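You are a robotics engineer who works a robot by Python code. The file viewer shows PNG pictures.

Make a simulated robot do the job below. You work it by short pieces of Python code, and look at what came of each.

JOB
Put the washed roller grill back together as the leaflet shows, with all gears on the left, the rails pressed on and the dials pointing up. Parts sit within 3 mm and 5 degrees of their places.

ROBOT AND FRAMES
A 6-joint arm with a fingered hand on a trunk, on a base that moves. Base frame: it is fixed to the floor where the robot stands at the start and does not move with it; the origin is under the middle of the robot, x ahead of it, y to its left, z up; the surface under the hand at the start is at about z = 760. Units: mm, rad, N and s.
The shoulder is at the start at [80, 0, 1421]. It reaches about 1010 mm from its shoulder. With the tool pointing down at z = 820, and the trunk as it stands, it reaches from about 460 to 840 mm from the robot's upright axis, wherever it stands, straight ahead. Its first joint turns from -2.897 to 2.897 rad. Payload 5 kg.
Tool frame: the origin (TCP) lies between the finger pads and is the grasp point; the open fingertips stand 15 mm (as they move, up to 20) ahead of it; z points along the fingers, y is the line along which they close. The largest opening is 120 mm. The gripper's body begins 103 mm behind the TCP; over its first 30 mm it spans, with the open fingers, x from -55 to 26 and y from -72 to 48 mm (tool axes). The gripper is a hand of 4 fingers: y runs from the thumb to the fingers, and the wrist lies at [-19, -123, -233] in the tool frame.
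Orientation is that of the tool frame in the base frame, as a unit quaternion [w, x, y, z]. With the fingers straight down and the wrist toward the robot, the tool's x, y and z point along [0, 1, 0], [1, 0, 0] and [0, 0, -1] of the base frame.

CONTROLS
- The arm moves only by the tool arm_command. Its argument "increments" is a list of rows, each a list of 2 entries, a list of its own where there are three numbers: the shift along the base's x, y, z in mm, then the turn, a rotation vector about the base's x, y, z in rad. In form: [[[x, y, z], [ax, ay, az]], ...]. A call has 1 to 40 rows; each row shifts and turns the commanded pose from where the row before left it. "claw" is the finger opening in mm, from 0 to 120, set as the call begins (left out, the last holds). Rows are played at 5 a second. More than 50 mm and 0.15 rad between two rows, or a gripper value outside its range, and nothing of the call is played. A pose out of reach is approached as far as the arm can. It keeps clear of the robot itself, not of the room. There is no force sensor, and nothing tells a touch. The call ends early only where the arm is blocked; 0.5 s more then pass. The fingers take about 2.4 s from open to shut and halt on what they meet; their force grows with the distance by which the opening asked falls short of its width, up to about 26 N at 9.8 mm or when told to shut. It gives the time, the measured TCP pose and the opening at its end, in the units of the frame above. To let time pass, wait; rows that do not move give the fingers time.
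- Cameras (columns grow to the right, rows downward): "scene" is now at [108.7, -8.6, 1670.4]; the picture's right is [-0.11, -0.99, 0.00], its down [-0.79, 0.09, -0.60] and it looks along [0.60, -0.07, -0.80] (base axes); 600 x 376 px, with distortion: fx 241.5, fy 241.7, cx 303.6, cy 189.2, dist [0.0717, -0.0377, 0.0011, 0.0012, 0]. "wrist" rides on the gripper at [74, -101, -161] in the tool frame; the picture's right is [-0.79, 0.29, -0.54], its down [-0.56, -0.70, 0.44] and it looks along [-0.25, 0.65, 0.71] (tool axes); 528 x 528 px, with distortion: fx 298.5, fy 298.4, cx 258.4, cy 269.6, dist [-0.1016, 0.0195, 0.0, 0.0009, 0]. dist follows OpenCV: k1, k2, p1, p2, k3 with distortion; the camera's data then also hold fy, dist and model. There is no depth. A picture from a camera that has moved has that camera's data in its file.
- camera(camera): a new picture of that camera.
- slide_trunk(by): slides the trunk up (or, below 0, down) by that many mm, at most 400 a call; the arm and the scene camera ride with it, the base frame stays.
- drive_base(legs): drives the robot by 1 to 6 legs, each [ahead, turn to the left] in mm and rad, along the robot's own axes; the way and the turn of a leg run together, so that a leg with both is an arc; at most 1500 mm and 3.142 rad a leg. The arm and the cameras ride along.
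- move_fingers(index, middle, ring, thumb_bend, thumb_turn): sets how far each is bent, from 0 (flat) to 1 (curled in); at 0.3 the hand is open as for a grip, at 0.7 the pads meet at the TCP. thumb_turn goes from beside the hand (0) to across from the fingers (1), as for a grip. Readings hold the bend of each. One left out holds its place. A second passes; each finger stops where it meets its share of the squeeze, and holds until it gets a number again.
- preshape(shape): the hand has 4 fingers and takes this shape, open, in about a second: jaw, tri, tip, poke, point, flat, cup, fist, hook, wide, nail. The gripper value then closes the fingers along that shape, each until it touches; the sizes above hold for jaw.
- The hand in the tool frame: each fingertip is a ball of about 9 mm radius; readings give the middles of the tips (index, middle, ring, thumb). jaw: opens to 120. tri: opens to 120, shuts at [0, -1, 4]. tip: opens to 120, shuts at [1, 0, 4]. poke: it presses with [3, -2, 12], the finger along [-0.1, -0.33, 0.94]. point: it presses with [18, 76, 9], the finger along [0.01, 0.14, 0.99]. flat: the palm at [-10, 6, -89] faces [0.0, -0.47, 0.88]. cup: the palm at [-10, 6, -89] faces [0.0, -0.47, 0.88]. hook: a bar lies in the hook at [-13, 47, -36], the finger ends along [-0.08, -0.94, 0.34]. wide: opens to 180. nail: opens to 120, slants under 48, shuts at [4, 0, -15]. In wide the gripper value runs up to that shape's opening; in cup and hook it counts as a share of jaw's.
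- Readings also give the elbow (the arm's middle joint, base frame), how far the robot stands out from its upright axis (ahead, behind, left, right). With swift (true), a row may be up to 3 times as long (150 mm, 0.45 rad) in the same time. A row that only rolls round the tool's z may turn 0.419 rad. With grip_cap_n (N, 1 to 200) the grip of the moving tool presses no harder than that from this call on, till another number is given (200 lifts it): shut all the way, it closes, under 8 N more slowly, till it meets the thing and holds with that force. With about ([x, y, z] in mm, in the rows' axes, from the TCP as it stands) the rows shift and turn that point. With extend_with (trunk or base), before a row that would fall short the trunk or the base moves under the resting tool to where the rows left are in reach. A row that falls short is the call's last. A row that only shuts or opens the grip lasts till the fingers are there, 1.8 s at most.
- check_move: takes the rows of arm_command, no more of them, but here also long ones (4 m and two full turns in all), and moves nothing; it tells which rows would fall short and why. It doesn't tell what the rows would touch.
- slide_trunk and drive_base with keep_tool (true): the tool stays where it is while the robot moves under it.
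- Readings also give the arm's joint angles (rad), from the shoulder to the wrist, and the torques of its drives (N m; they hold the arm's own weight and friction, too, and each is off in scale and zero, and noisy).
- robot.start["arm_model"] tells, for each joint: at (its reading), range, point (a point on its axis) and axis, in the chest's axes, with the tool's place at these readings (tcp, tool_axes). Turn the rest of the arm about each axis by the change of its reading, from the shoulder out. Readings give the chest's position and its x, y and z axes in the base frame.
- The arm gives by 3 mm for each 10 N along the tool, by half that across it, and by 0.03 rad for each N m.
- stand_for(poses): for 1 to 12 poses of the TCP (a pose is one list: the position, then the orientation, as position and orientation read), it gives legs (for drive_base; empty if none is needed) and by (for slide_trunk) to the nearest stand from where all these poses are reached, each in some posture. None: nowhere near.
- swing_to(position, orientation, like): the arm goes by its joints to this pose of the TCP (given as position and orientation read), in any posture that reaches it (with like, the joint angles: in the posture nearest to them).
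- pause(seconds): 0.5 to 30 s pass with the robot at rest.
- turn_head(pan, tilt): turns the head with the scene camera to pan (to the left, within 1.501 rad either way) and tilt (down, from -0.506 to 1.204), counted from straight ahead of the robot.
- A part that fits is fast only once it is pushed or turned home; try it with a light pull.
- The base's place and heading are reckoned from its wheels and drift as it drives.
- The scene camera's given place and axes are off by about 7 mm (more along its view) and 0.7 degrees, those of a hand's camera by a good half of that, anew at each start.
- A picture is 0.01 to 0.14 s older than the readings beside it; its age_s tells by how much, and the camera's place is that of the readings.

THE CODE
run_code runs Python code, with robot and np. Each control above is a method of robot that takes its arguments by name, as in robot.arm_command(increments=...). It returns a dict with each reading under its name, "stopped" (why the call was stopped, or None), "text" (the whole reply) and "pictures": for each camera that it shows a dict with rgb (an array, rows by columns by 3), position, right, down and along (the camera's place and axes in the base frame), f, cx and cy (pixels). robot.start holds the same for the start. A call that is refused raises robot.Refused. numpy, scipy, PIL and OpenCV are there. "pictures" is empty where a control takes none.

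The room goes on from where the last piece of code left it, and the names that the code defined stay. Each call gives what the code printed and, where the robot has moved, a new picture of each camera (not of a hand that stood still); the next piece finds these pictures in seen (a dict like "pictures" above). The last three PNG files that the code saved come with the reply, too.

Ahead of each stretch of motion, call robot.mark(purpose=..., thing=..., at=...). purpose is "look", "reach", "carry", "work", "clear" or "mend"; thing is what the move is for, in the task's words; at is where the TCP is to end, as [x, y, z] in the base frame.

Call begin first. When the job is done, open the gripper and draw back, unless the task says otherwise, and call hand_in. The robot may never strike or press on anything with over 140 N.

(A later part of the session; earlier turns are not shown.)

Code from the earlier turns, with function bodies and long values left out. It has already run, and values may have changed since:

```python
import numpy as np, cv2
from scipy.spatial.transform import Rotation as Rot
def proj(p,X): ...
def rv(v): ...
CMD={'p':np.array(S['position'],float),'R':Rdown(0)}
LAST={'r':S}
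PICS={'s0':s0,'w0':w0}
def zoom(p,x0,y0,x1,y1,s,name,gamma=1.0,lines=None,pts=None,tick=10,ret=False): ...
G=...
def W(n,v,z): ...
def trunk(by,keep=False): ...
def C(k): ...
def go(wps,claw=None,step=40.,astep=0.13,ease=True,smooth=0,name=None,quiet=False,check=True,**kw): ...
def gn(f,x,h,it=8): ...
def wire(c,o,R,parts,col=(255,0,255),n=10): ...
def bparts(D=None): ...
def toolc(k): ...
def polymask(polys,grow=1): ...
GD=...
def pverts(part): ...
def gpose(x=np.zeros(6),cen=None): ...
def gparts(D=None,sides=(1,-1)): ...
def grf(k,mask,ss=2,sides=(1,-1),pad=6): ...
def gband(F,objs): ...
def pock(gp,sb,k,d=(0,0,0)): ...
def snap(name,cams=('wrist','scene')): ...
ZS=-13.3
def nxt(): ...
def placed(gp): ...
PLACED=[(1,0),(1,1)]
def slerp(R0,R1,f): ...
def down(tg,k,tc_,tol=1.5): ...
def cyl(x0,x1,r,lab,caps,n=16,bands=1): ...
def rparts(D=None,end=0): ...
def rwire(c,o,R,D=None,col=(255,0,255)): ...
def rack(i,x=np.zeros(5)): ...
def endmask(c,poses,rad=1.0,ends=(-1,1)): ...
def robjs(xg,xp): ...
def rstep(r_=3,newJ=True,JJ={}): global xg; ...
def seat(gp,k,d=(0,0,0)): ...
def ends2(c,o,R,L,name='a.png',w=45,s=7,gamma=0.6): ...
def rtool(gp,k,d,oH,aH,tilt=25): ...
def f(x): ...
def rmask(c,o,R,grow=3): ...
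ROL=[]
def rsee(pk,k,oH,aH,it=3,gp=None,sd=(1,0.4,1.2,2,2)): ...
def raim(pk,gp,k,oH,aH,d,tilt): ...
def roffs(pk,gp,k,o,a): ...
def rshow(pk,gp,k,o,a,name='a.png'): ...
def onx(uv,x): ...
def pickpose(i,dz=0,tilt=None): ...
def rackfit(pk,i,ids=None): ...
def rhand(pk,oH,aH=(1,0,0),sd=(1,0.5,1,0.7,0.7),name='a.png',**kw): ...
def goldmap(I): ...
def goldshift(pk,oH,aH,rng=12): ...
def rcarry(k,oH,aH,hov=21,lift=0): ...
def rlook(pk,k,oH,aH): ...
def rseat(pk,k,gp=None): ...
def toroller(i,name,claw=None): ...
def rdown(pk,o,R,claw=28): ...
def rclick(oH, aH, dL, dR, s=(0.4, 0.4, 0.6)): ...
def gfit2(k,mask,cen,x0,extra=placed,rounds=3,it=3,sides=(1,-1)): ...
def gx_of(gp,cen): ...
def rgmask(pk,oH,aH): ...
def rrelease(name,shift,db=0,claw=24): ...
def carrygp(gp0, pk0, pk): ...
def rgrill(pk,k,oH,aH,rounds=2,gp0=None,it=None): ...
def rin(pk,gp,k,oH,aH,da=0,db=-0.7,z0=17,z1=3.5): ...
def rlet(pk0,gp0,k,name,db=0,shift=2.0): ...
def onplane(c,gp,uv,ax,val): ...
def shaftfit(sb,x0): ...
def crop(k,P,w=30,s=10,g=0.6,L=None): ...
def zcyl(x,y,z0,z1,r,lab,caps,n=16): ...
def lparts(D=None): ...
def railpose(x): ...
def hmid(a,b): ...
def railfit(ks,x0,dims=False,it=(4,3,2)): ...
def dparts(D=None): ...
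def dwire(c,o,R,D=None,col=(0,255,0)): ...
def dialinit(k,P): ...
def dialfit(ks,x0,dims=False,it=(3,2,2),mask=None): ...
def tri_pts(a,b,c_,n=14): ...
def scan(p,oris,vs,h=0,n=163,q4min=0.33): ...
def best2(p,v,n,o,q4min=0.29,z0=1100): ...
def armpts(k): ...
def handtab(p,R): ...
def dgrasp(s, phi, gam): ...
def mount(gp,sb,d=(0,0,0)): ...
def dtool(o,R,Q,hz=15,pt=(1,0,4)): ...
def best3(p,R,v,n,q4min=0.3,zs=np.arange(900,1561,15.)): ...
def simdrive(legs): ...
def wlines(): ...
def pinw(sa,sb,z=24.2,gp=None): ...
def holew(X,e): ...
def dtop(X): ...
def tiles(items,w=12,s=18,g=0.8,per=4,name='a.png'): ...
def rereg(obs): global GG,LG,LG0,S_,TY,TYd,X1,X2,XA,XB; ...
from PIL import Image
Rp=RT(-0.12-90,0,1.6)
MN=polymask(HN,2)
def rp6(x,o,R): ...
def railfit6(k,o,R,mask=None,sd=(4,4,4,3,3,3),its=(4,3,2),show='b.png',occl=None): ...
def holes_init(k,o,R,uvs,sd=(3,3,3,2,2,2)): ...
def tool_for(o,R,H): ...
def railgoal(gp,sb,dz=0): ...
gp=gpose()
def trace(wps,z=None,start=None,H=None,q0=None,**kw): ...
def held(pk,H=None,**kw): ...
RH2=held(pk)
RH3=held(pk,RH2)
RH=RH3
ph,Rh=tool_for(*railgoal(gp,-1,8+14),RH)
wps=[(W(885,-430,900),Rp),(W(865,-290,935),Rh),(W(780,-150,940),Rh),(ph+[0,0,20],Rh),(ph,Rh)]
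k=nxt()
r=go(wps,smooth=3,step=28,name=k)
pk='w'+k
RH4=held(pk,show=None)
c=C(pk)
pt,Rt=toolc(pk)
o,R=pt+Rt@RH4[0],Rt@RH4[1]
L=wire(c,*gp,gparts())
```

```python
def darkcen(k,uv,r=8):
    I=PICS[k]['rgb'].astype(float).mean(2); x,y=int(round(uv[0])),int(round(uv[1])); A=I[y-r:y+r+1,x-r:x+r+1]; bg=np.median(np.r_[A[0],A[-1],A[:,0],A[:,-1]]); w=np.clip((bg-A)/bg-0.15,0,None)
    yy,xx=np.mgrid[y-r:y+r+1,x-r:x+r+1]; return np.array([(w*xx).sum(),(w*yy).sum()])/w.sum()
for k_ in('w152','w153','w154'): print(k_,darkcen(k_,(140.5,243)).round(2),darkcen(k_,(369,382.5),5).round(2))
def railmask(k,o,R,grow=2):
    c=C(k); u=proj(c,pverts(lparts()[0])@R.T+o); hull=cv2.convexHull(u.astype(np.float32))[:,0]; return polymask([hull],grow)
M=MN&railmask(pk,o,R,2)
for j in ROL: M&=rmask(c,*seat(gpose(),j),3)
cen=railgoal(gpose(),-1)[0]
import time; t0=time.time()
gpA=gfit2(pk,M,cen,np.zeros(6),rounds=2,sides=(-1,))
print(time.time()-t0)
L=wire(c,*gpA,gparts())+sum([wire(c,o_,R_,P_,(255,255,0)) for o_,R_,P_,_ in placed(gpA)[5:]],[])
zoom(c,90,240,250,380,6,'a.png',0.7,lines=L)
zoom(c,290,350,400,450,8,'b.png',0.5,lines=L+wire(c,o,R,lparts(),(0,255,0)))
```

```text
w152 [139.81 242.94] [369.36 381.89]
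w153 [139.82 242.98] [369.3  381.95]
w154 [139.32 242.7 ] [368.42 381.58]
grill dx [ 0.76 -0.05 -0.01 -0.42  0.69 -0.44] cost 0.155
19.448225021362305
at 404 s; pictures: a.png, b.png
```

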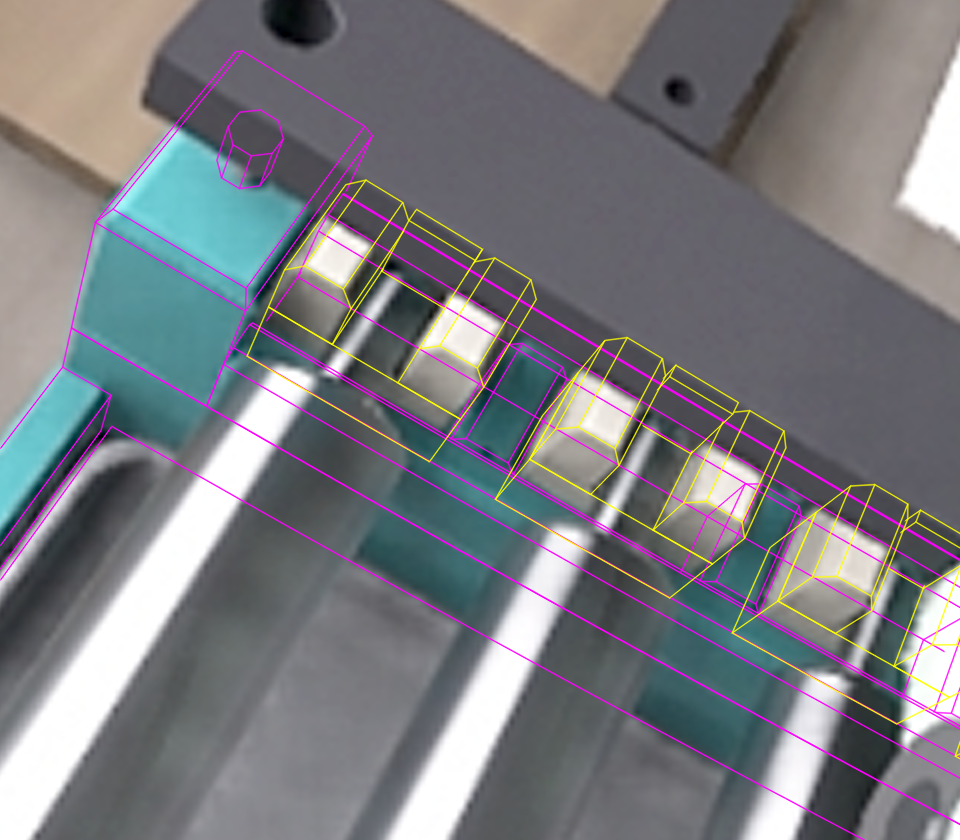

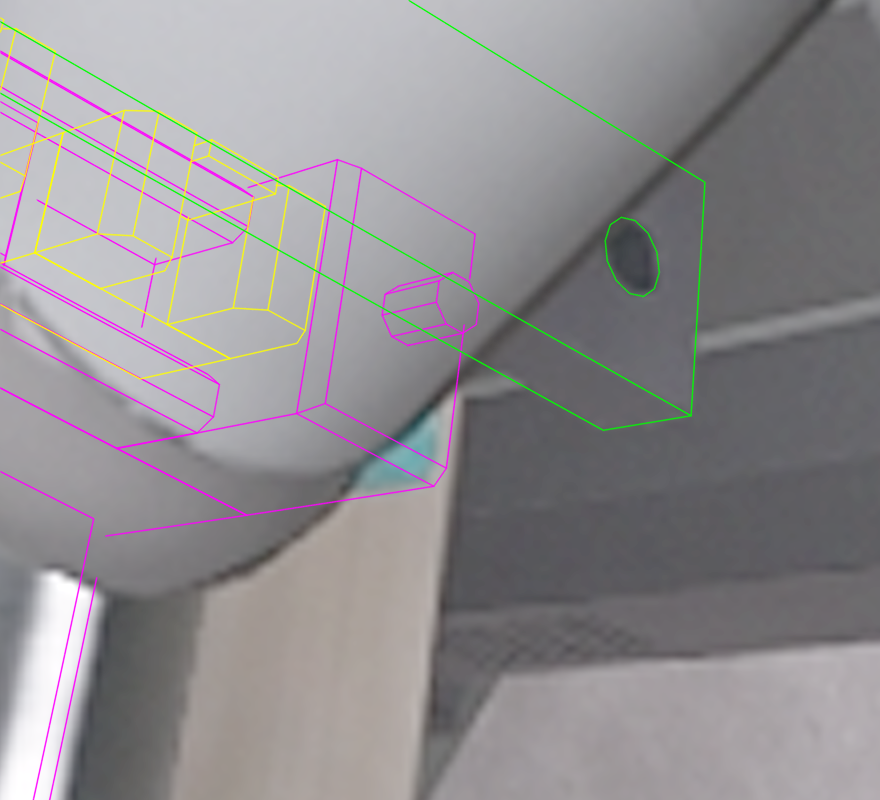

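```python
HN=[[(257,299),(262,287),(268,276),(275,255),(300,225),(335,195),(375,188),(450,225),(528,245),(528,490),(490,457),(440,430),(412,388),(396,348.5),(370,373.8),(360,385),(348.1,396.3),(343.8,401.3),(333.8,410.6),(326.3,418.1),(315,423.8),(305,425),(295,422),(275,412),(245,402),(230,392),(232,368),(240,358),(242,339),(254,329),(267,330),(276,341),(278,360),(282,360),(284,343),(288,325),(288,298),(279,311),(269,310)]]
MN=polymask(HN,1); MN0=polymask(HN,0)
def gfit3(k,mask,cen,x0,sb,rail=None,rounds=2,sx=(3,3,2,.2,.2,.3),blocks=True,wnear=3):
    P=gparts(sides=(sb,)); sx=np.array(sx); hx=np.array([.4,.4,.4,.12,.12,.12]); x=np.array(x0,float)
    def g(x):
        gp_=gpose(x,cen); ob=[(*gp_,P,0)]+[(*pock(gp_,s_,k_,(0,0,ZS)),bparts(),20) for s_,k_ in PLACED if s_==sb]
        return ob
    F=grf(k,mask,sides=(sb,),ss=3)
    def f(x):
        r=F.res(g(x)).reshape(-1,3)*Wt[:,None]; return np.r_[r.ravel()*0.3,x/sx]
    for _ in range(rounds):
        gband(F,g(x)); xx=np.nonzero(F.sel)[1]+F.box[0]; Wt=np.where(xx>325,wnear,1.0); x,cs=gn(f,x,hx,2)
    print('grill dx',x.round(2),'cost',round(cs/F.sel.sum(),3),'near px',(xx>325).sum()); return gpose(x,cen),F
M=MN0&railmask(pk,o,R,2); M[:,:320]&=polymask(HN,2)[:,:320]
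for j in ROL: M&=rmask(c,*seat(gpose(),j),3)
gpB,F=gfit3(pk,M,cen,np.r_[0.7,0,0,0,0,0],-1,rounds=3)
def showg(pk,gp_,o,R,sb=-1):
    c=C(pk); L=wire(c,*gp_,gparts())+sum([wire(c,*pock(gp_,s_,k_,(0,0,ZS)),bparts(),(255,255,0)) for s_,k_ in PLACED if s_==sb],[])+wire(c,o,R,lparts(),(0,255,0))
    a=zoom(c,95,215,245,375,6,'',0.7,lines=L,ret=True); b=zoom(c,325,350,395,430,12,'',0.5,lines=L,ret=True); Image.fromarray(np.hstack([a,b])).save('a.png')
def relrail(gp_,o,R,sb):
    og,Rg=railgoal(gp_,sb); hs=[Rg.T@(o+R@[e*95.45,0,0]-og)-[e*95.4,0,0] for e in(1,-1)]
    print('far hole',hs[0].round(2),'near hole',hs[1].round(2),'rot',np.degrees(Rot.from_matrix(Rg.T@R).as_rotvec()).round(2)); return hs
showg(pk,gpB,o,R); relrail(gpA,o,R,-1); relrail(gpB,o,R,-1)
```

```text
grill dx [ 0.79 -0.1   0.38 -0.28  0.78 -0.27] cost 0.26 near px 160
far hole [-0.52  0.29 21.89] near hole [-0.6  -0.96 19.61] rot [-0.26 -0.69  0.37]
far hole [-0.57  0.12 21.65] near hole [-0.65 -0.57 19.06] rot [-0.4  -0.78  0.21]
at 404 s; pictures: a.png
```

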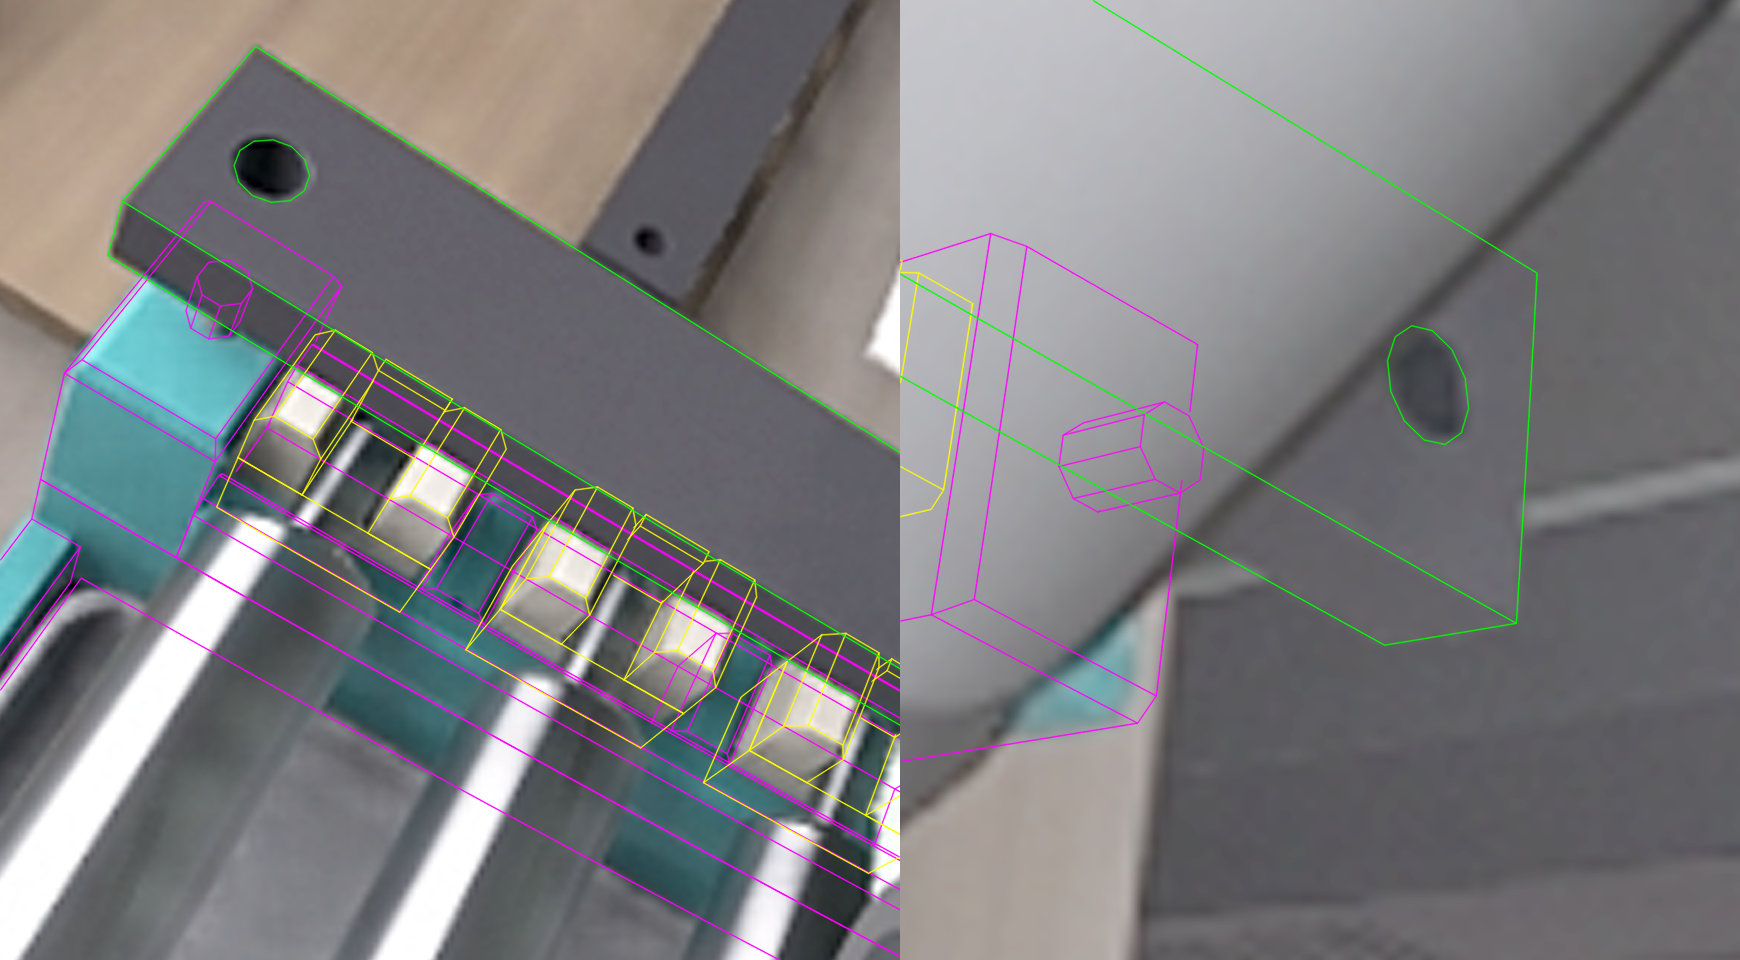

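```python
gpC,F=gfit3(pk,M,cen,np.r_[0.7,0,0,0,0,0],-1,rounds=3,sx=(3,3,2,.02,.02,.3),wnear=4)
showg(pk,gpC,o,R); relrail(gpC,o,R,-1)
```

```text
grill dx [ 0.8   0.56  1.65 -0.    0.02  0.13] cost 0.361 near px 159
far hole [-0.31 -1.09 19.13] near hole [-0.41 -0.47 19.06] rot [-0.68 -0.02 -0.19]
at 404 s; pictures: a.png
```

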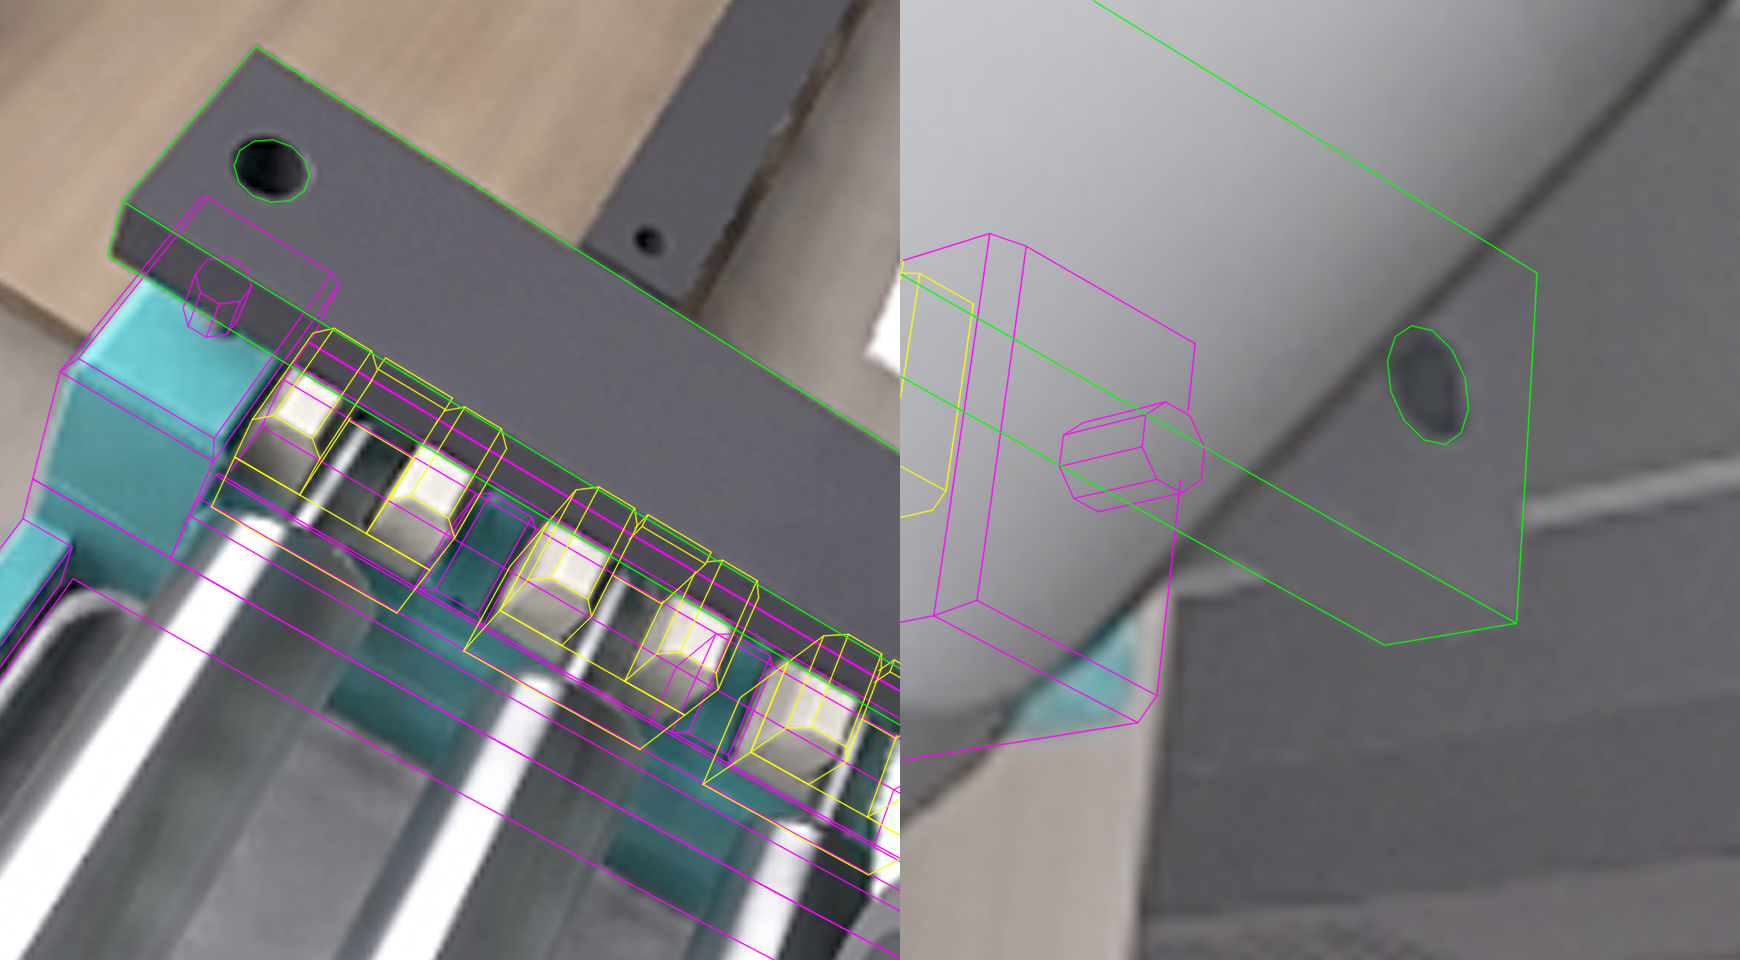

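```python
def nudge(d,rot=(0,0,0),gp_=None,about=None,step=6,name=None,**kw):
    # shift d and turn rot (deg) in grill axes about a world point
    Rg=(gp_ or gpose())[1]; dR=rv(Rg@np.radians(rot)); ab=CMD['p'] if about is None else about
    return go([(ab+dR@(CMD['p']-ab)+Rg@np.array(d,float),dR@CMD['R'])],step=step,name=name,**kw)
k=nxt(); r=nudge([0.5,0.4,-9],(0.4,0.4,-0.1),name=k); pk='w'+k
print(darkcen(pk,(140.5,243)).round(2),darkcen(pk,(369,382.5),5).round(2))
c=C(pk); pt,Rt=toolc(pk); o,R=pt+Rt@RH4[0],Rt@RH4[1]
gp1=carrygp(gpB,'w154',pk)
showg(pk,gp1,o,R); relrail(gp1,o,R,-1)
```

```text
t 404.9 pos [ 646.6 -268.5  889.1] err [-1.19 -0.7   0.41] aerr deg [-0.2   0.19 -0.29] w 19.1 stop None
  q [-0.777, 0.607, 0.0, 0.731, -0.433, -1.801, 2.416] tq [0.82, 23.62, -0.09, 6.76, -1.02, -0.91, 0.24] chest [84.1, -452.6, 1551.6] elbow [383.6, -322.8, 1239.2]
[139.3  242.71] [368.37 381.5 ]
far hole [ 0.07  0.39 11.97] near hole [-0.03  0.02 10.73] rot [-0.   -0.37  0.11]
at 405 s; pictures: scene, wrist, a.png
```

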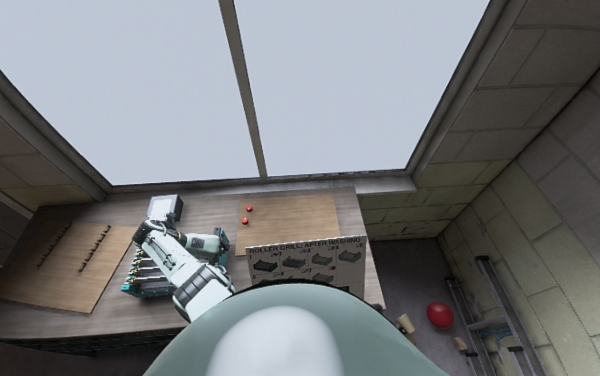

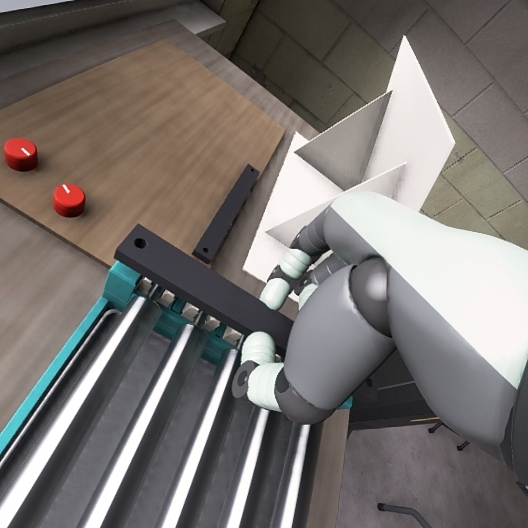

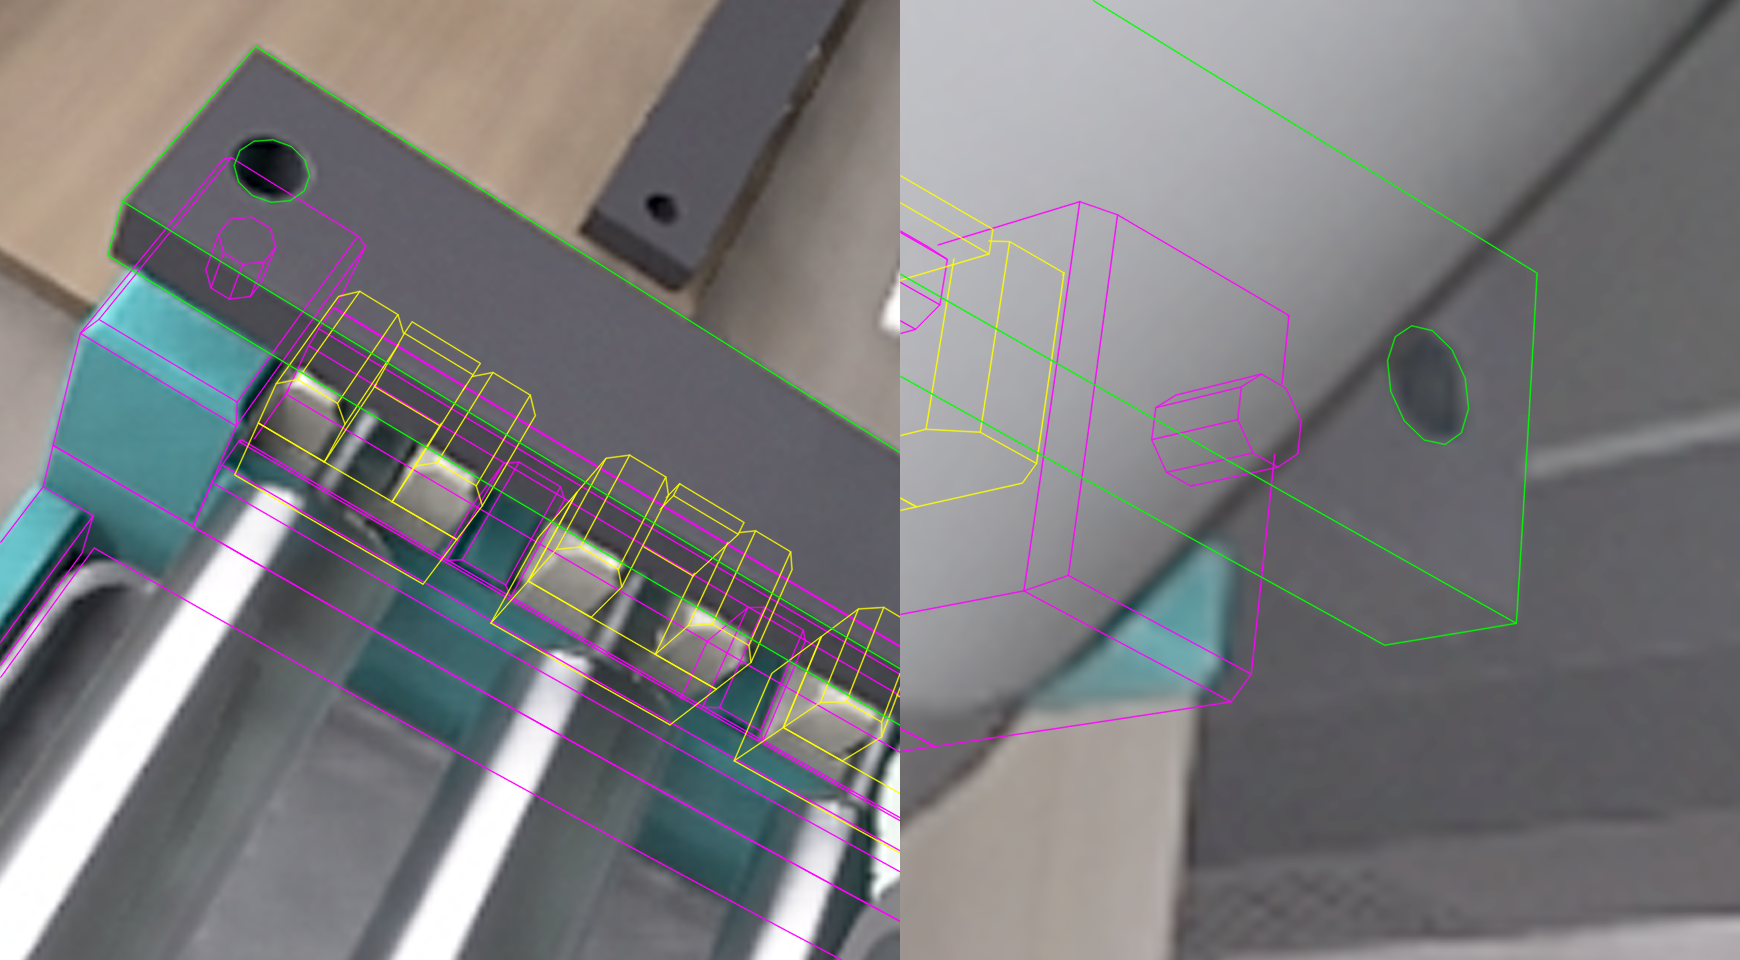

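```python
def gmask(pk,o,R):
    c=C(pk); M=MN0&railmask(pk,o,R,1); M[:,:320]&=polymask(HN,2)[:,:320]
    for j in ROL: M&=rmask(c,*seat(gpose(),j),3)
    return M
M=gmask(pk,o,R)
x0=gx_of(gp1,cen); print(x0.round(2))
x0b=np.r_[x0[0]+0.5,x0[1]-0.5,x0[2]-1.5,0,0,0]
gpD,F=gfit3(pk,M,cen,x0b,-1,rounds=3,wnear=3)
showg(pk,gpD,o,R); relrail(gpD,o,R,-1)
```

```text
[-0.04 -0.23  1.53 -0.29  1.05 -0.53]
grill dx [-0.02 -0.6  -0.37 -0.22  0.16 -0.15] cost 0.22 near px 173
far hole [ 0.22  0.14 12.38] near hole [ 0.13  1.02 14.12] rot [-0.07  0.52 -0.27]
at 405 s; pictures: a.png
```

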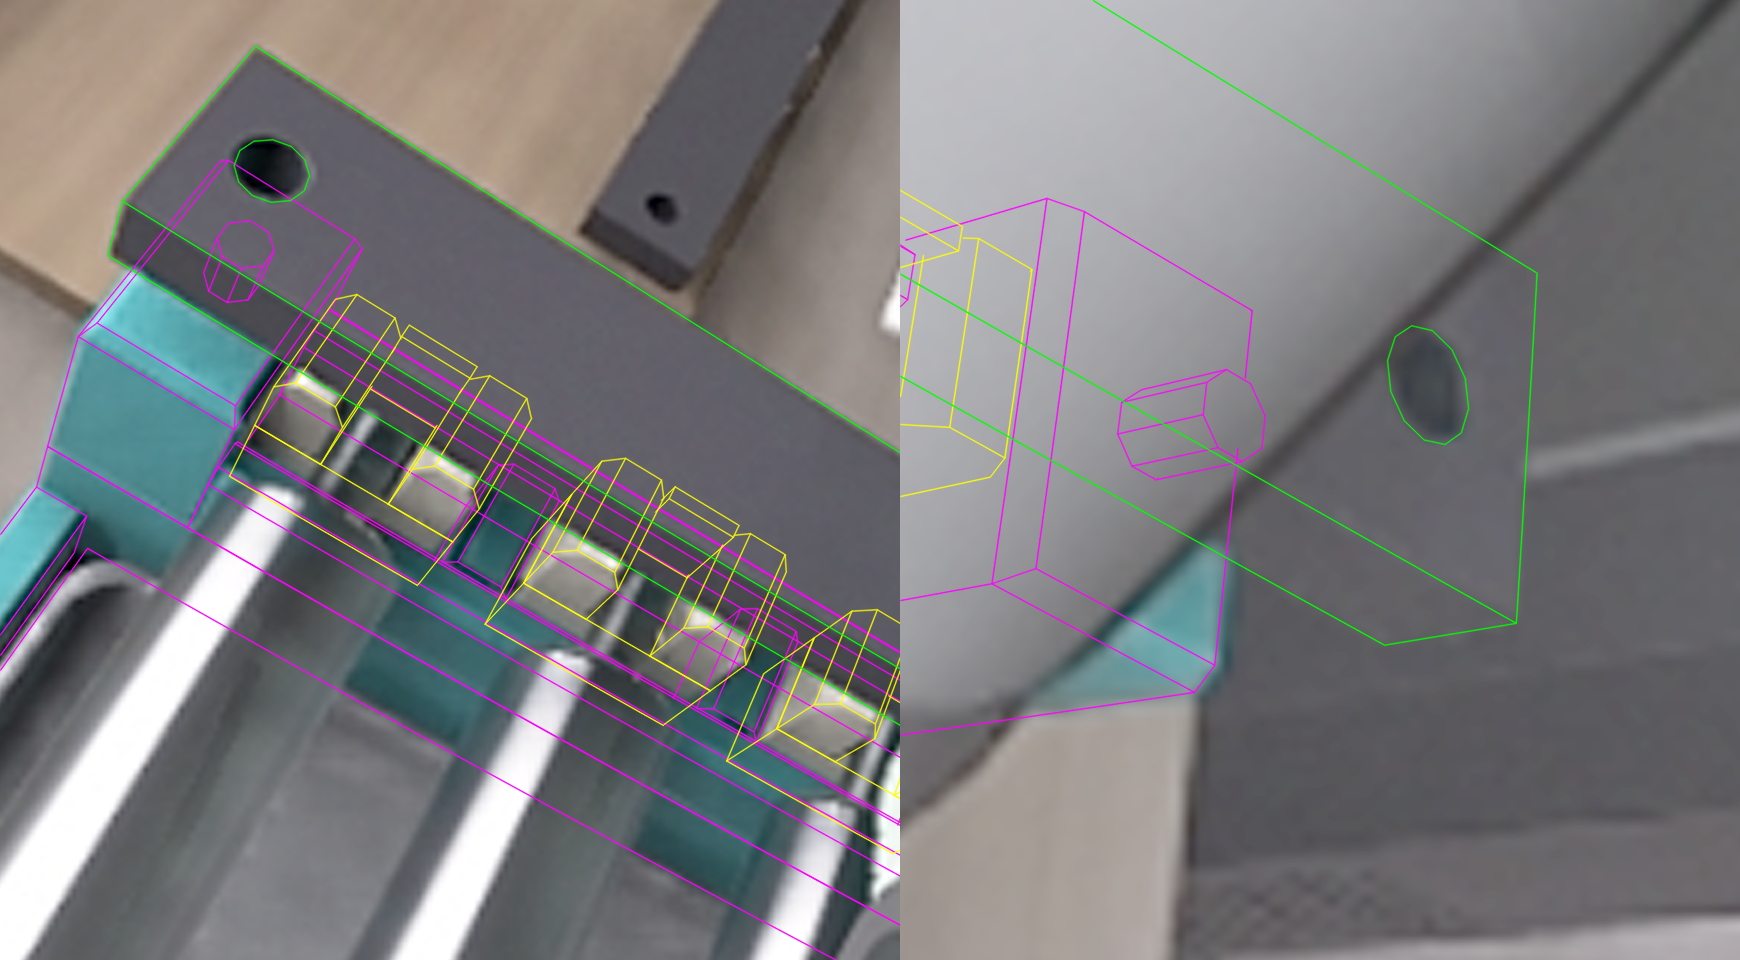

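```python
pk0=pk; k=nxt(); r=nudge([-0.2,-0.6,-4.3],(0,-0.45,0.27),name=k); pk='w'+k
print(darkcen(pk,(140.5,243)).round(2),darkcen(pk,(369,382.5),5).round(2))
c=C(pk); pt,Rt=toolc(pk); o,R=pt+Rt@RH4[0],Rt@RH4[1]
gp1=carrygp(gpD,pk0,pk); relrail(gp1,o,R,-1)
gpE,F=gfit3(pk,gmask(pk,o,R),cen,gx_of(gp1,cen),-1,rounds=3,wnear=3)
showg(pk,gpE,o,R); relrail(gpE,o,R,-1)
```

```text
t 405.4 pos [ 646.3 -267.7  885.6] err [-1.16  0.63  1.21] aerr deg [-0.05  0.15 -0.1 ] w 19.1 stop None
  q [-0.78, 0.602, 0.0, 0.728, -0.442, -1.787, 2.417] tq [1.22, 23.12, -0.19, 7.29, -1.09, -1.02, 0.17] chest [83.8, -452.6, 1551.6] elbow [381.6, -319.5, 1236.9]
[139.3  242.72] [368.35 381.59]
far hole [0.02 0.   8.84] near hole [-0.08 -0.01  9.07] rot [-0.07  0.07  0.  ]
grill dx [-0.76 -0.97 -0.71  0.1   0.03 -0.21] cost 0.228 near px 246
far hole [0.24 0.54 9.25] near hole [ 0.15 -0.63  9.78] rot [-0.41  0.16  0.35]
at 405 s; pictures: scene, wrist, a.png
```

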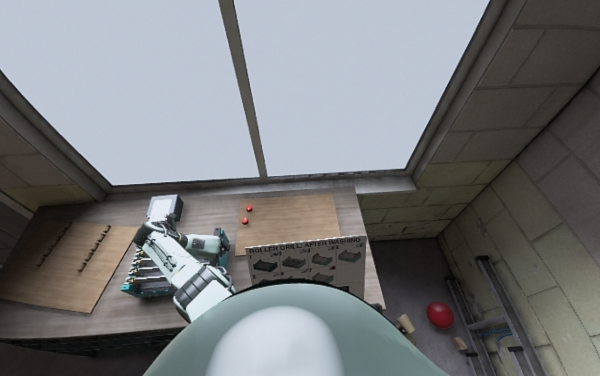

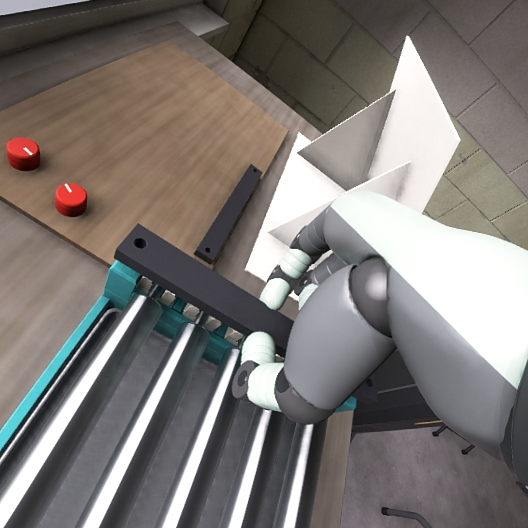

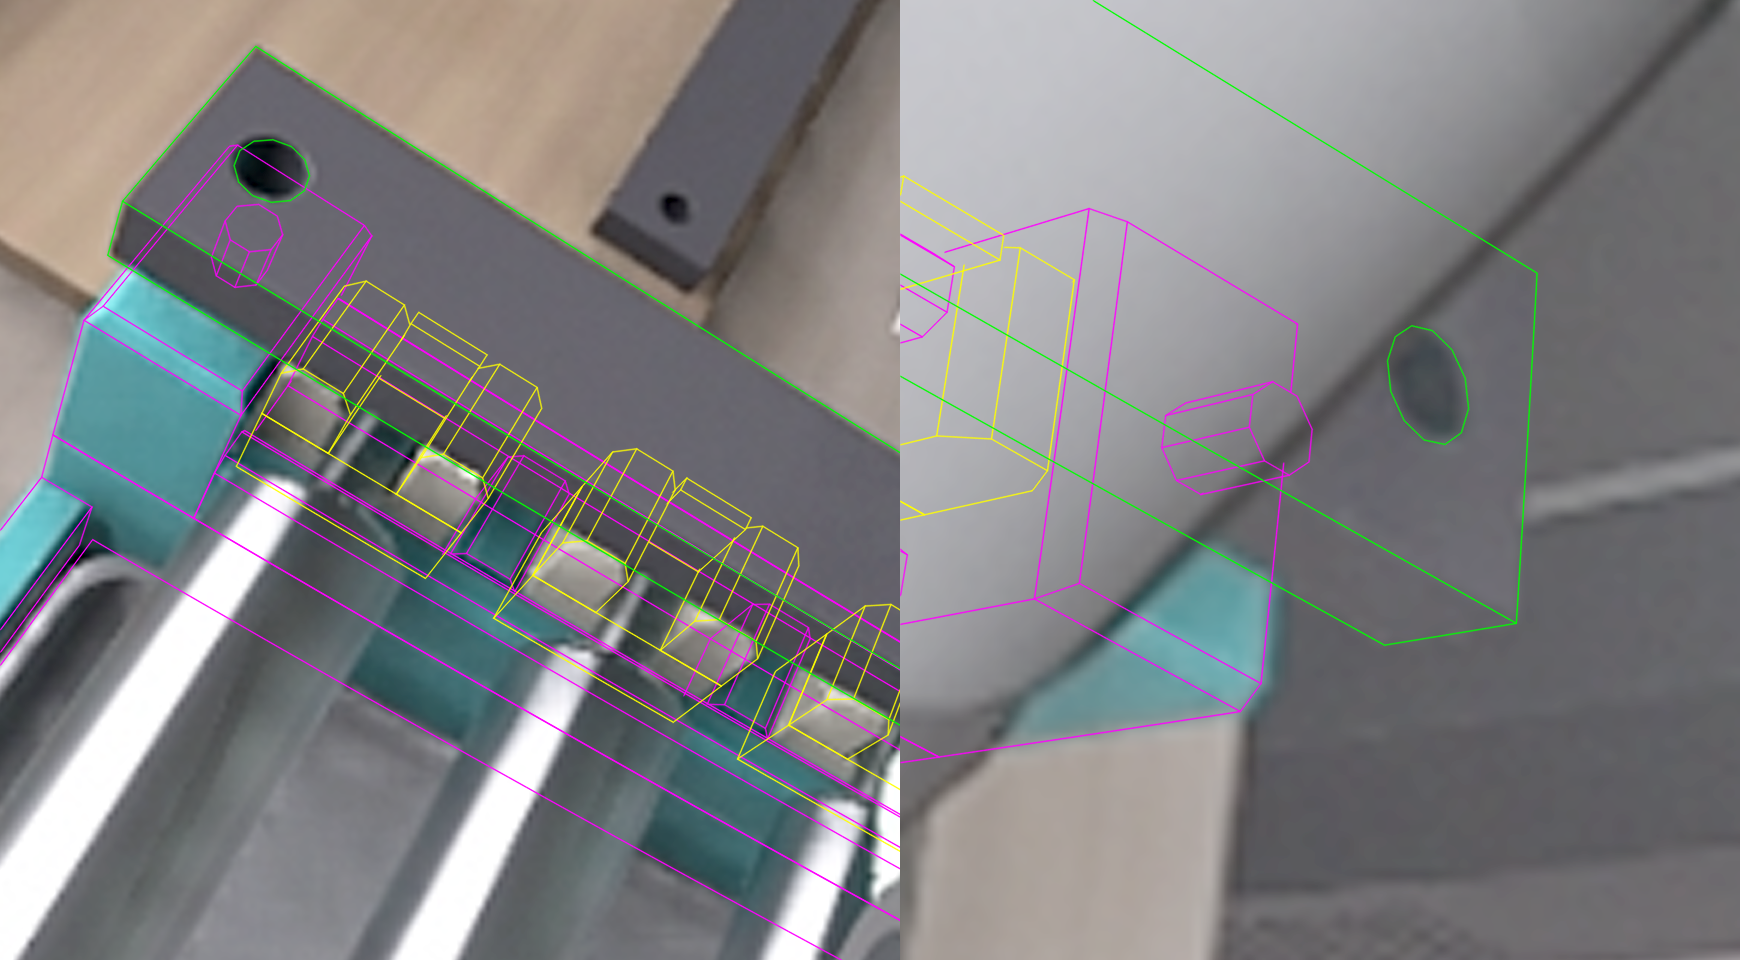

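```python
pk0=pk; k=nxt(); r=nudge([-0.15,0,-5],(0,0,-0.25),name=k,step=2.5); pk='w'+k
print(darkcen(pk,(140.5,243)).round(2),darkcen(pk,(369,382.5),5).round(2),r['fingertips'])
c=C(pk); pt,Rt=toolc(pk); o,R=pt+Rt@RH4[0],Rt@RH4[1]
gp1=carrygp(gpE,pk0,pk); relrail(gp1,o,R,-1)
gpF,F=gfit3(pk,gmask(pk,o,R),cen,gx_of(gp1,cen),-1,rounds=3,wnear=3)
showg(pk,gpF,o,R); relrail(gpF,o,R,-1)
```

```text
t 406.4 pos [ 645.1 -269.   881.3] err [-2.21 -0.7   1.91] aerr deg [-0.05  0.15  0.15] w 19.1 stop None
  q [-0.782, 0.609, 0.0, 0.702, -0.438, -1.77, 2.428] tq [0.72, 23.28, -0.07, 6.77, -1.08, -0.98, 0.21] chest [83.7, -452.7, 1551.6] elbow [384.0, -320.9, 1239.4]
[140.04 241.38] [367.28 381.88] [[3.6, 18.1, -15.0], [-11.7, -3.1, -68.9], [-33.8, -5.5, -77.9], [3.3, -21.0, -16.2]]
far hole [0.09 0.11 4.25] near hole [-0.01 -0.23  4.78] rot [-0.41  0.16  0.1 ]
grill dx [-1.41 -2.1  -0.73  0.22  0.06 -0.33] cost 0.144 near px 251
far hole [-0.75  0.76  4.48] near hole [-0.84 -0.47  4.85] rot [-0.55  0.11  0.37]
at 406 s; pictures: scene, wrist, a.png
```

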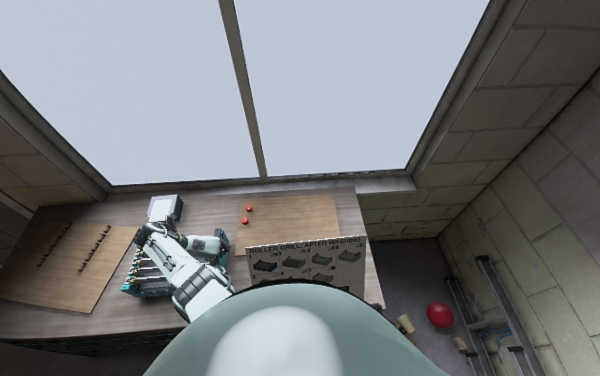

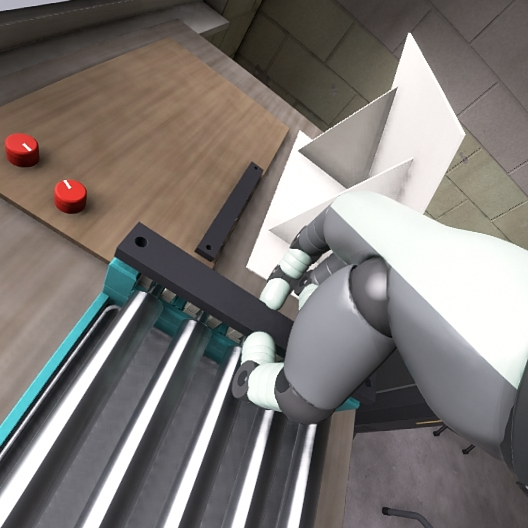

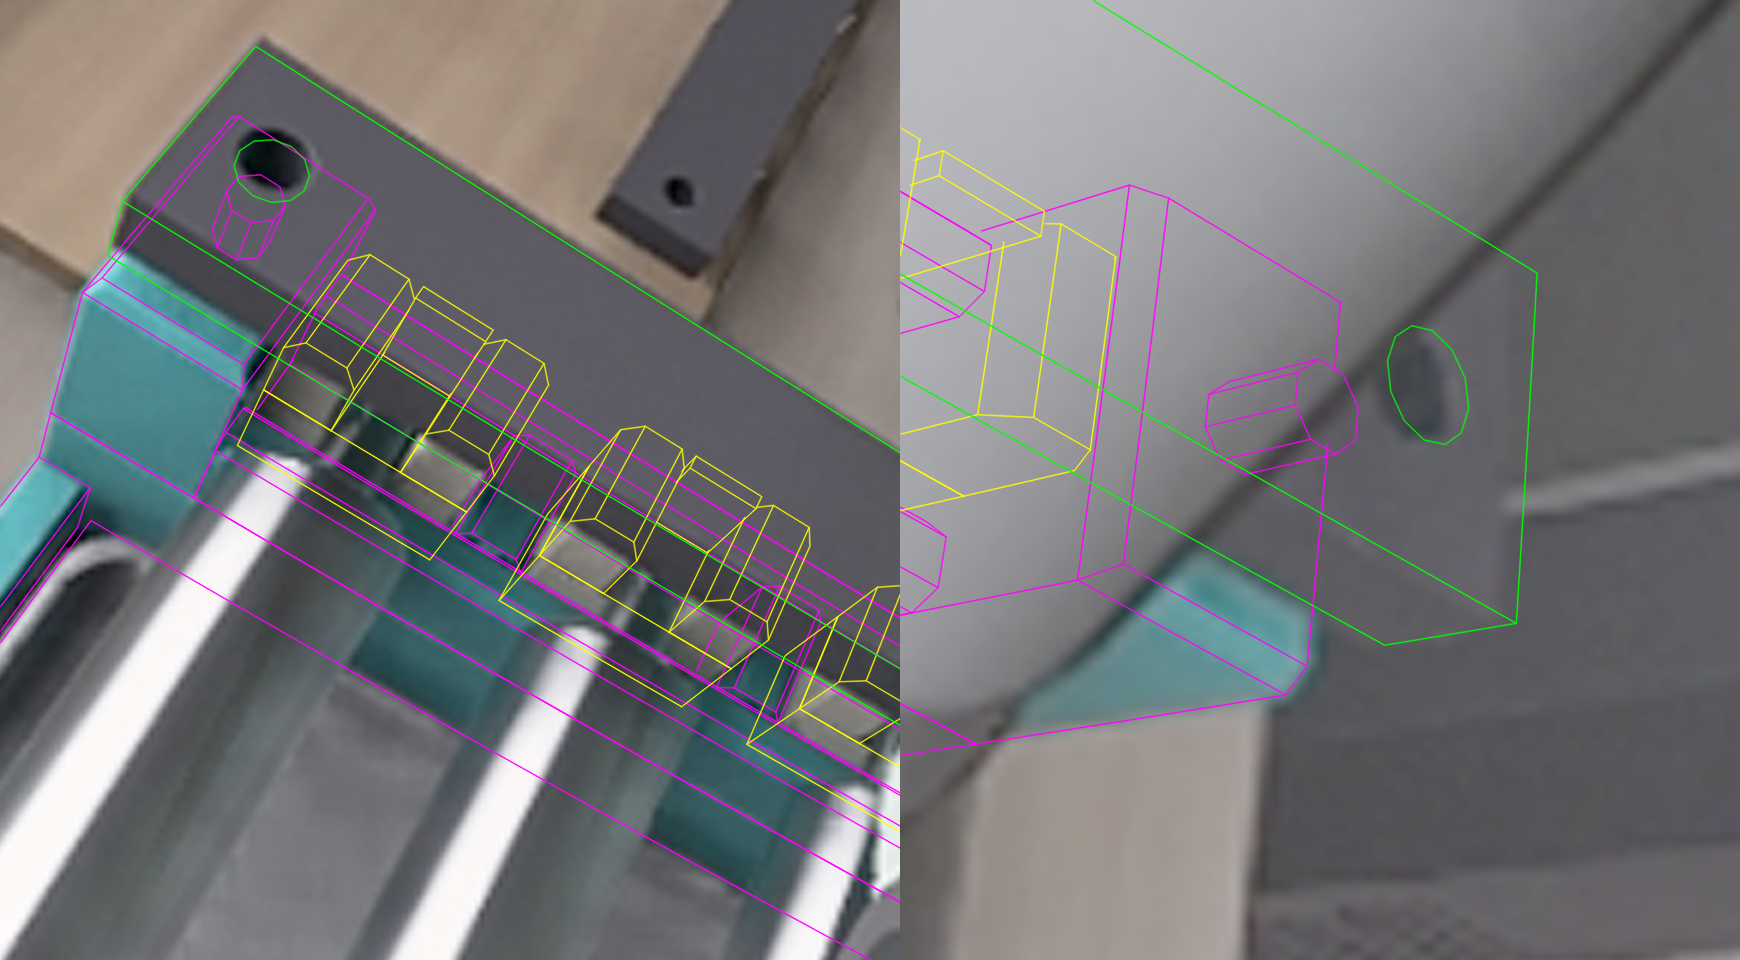

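```python
def jfit(k,gp0,o,R,sb,mask,rounds=2,sg=(1,1,1,.15,.15,.2),sr=(2,2,2,2,2,2),fitg=True,wnear=2):
    # grill and rail together
    c=C(k); P=gparts(sides=(sb,)); cen_=railgoal(gpose(),sb)[0]; xg0=gx_of(gp0,cen_); F=grf(k,mask,sides=(sb,),ss=3,pad=22)
    sd=np.r_[sr,sg] if fitg else np.array(sr,float); h=np.r_[.4,.4,.4,1,.25,.25,.4,.4,.4,.12,.12,.12][:len(sd)]; x=np.zeros(len(sd))
    def g(x):
        gp_=gpose(xg0+(x[6:] if fitg else 0),cen_)
        return [(*gp_,P,0)]+[(*pock(gp_,s_,k_,(0,0,ZS)),bparts(),20) for s_,k_ in PLACED if s_==sb]+[(*rp6(x[:6],o,R),lparts(),60)]
    def f(x):
        r=F.res(g(x),sc=0.045).reshape(-1,3)*Wt[:,None]; return np.r_[r.ravel()*0.3,x/sd]
    for _ in range(rounds):
        gband(F,g(x)); xx=np.nonzero(F.sel)[1]+F.box[0]; Wt=np.where(xx>325,wnear,1.0); x,cs=gn(f,x,h,2)
    print('dx',x.round(2),'cost',round(cs/F.sel.sum(),3)); return gpose(xg0+(x[6:] if fitg else 0),cen_),*rp6(x[:6],o,R)
def jmask(pk):
    c=C(pk); M=MN0.copy(); M[:,:320]&=polymask(HN,2)[:,:320]
    for j in ROL: M&=rmask(c,*seat(gpose(),j),2)
    return M
t0=time.time()
o2,R2=holes_init(pk,o,R,np.array([proj(c,o+R@[95.45,0,10.8])[0]+[0.74,-1.34],proj(c,o+R@[-95.45,0,10.8])[0]+[-1.08,0.29]]),sd=(1,1,1,1,1,1))
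gpG,o2,R2=jfit(pk,gpF,o2,R2,-1,jmask(pk),fitg=False,rounds=3)
print(time.time()-t0); showg(pk,gpG,o2,R2); relrail(gpG,o2,R2,-1); print((o2-o)@R,np.degrees(Rot.from_matrix(R.T@R2).as_rotvec()))
```

```text
init [ 0.14 -0.24 -0.11  0.05 -0.51 -0.2 ]
dx [ 0.02 -0.12 -0.3  -0.23 -0.32  0.09] cost 0.125
47.45365881919861
far hole [-0.59  0.21  5.45] near hole [-0.67 -0.66  3.07] rot [-0.73 -0.72  0.26]
[ 0.16 -0.37 -0.41] [-0.18 -0.82 -0.12]
at 406 s; pictures: a.png
```

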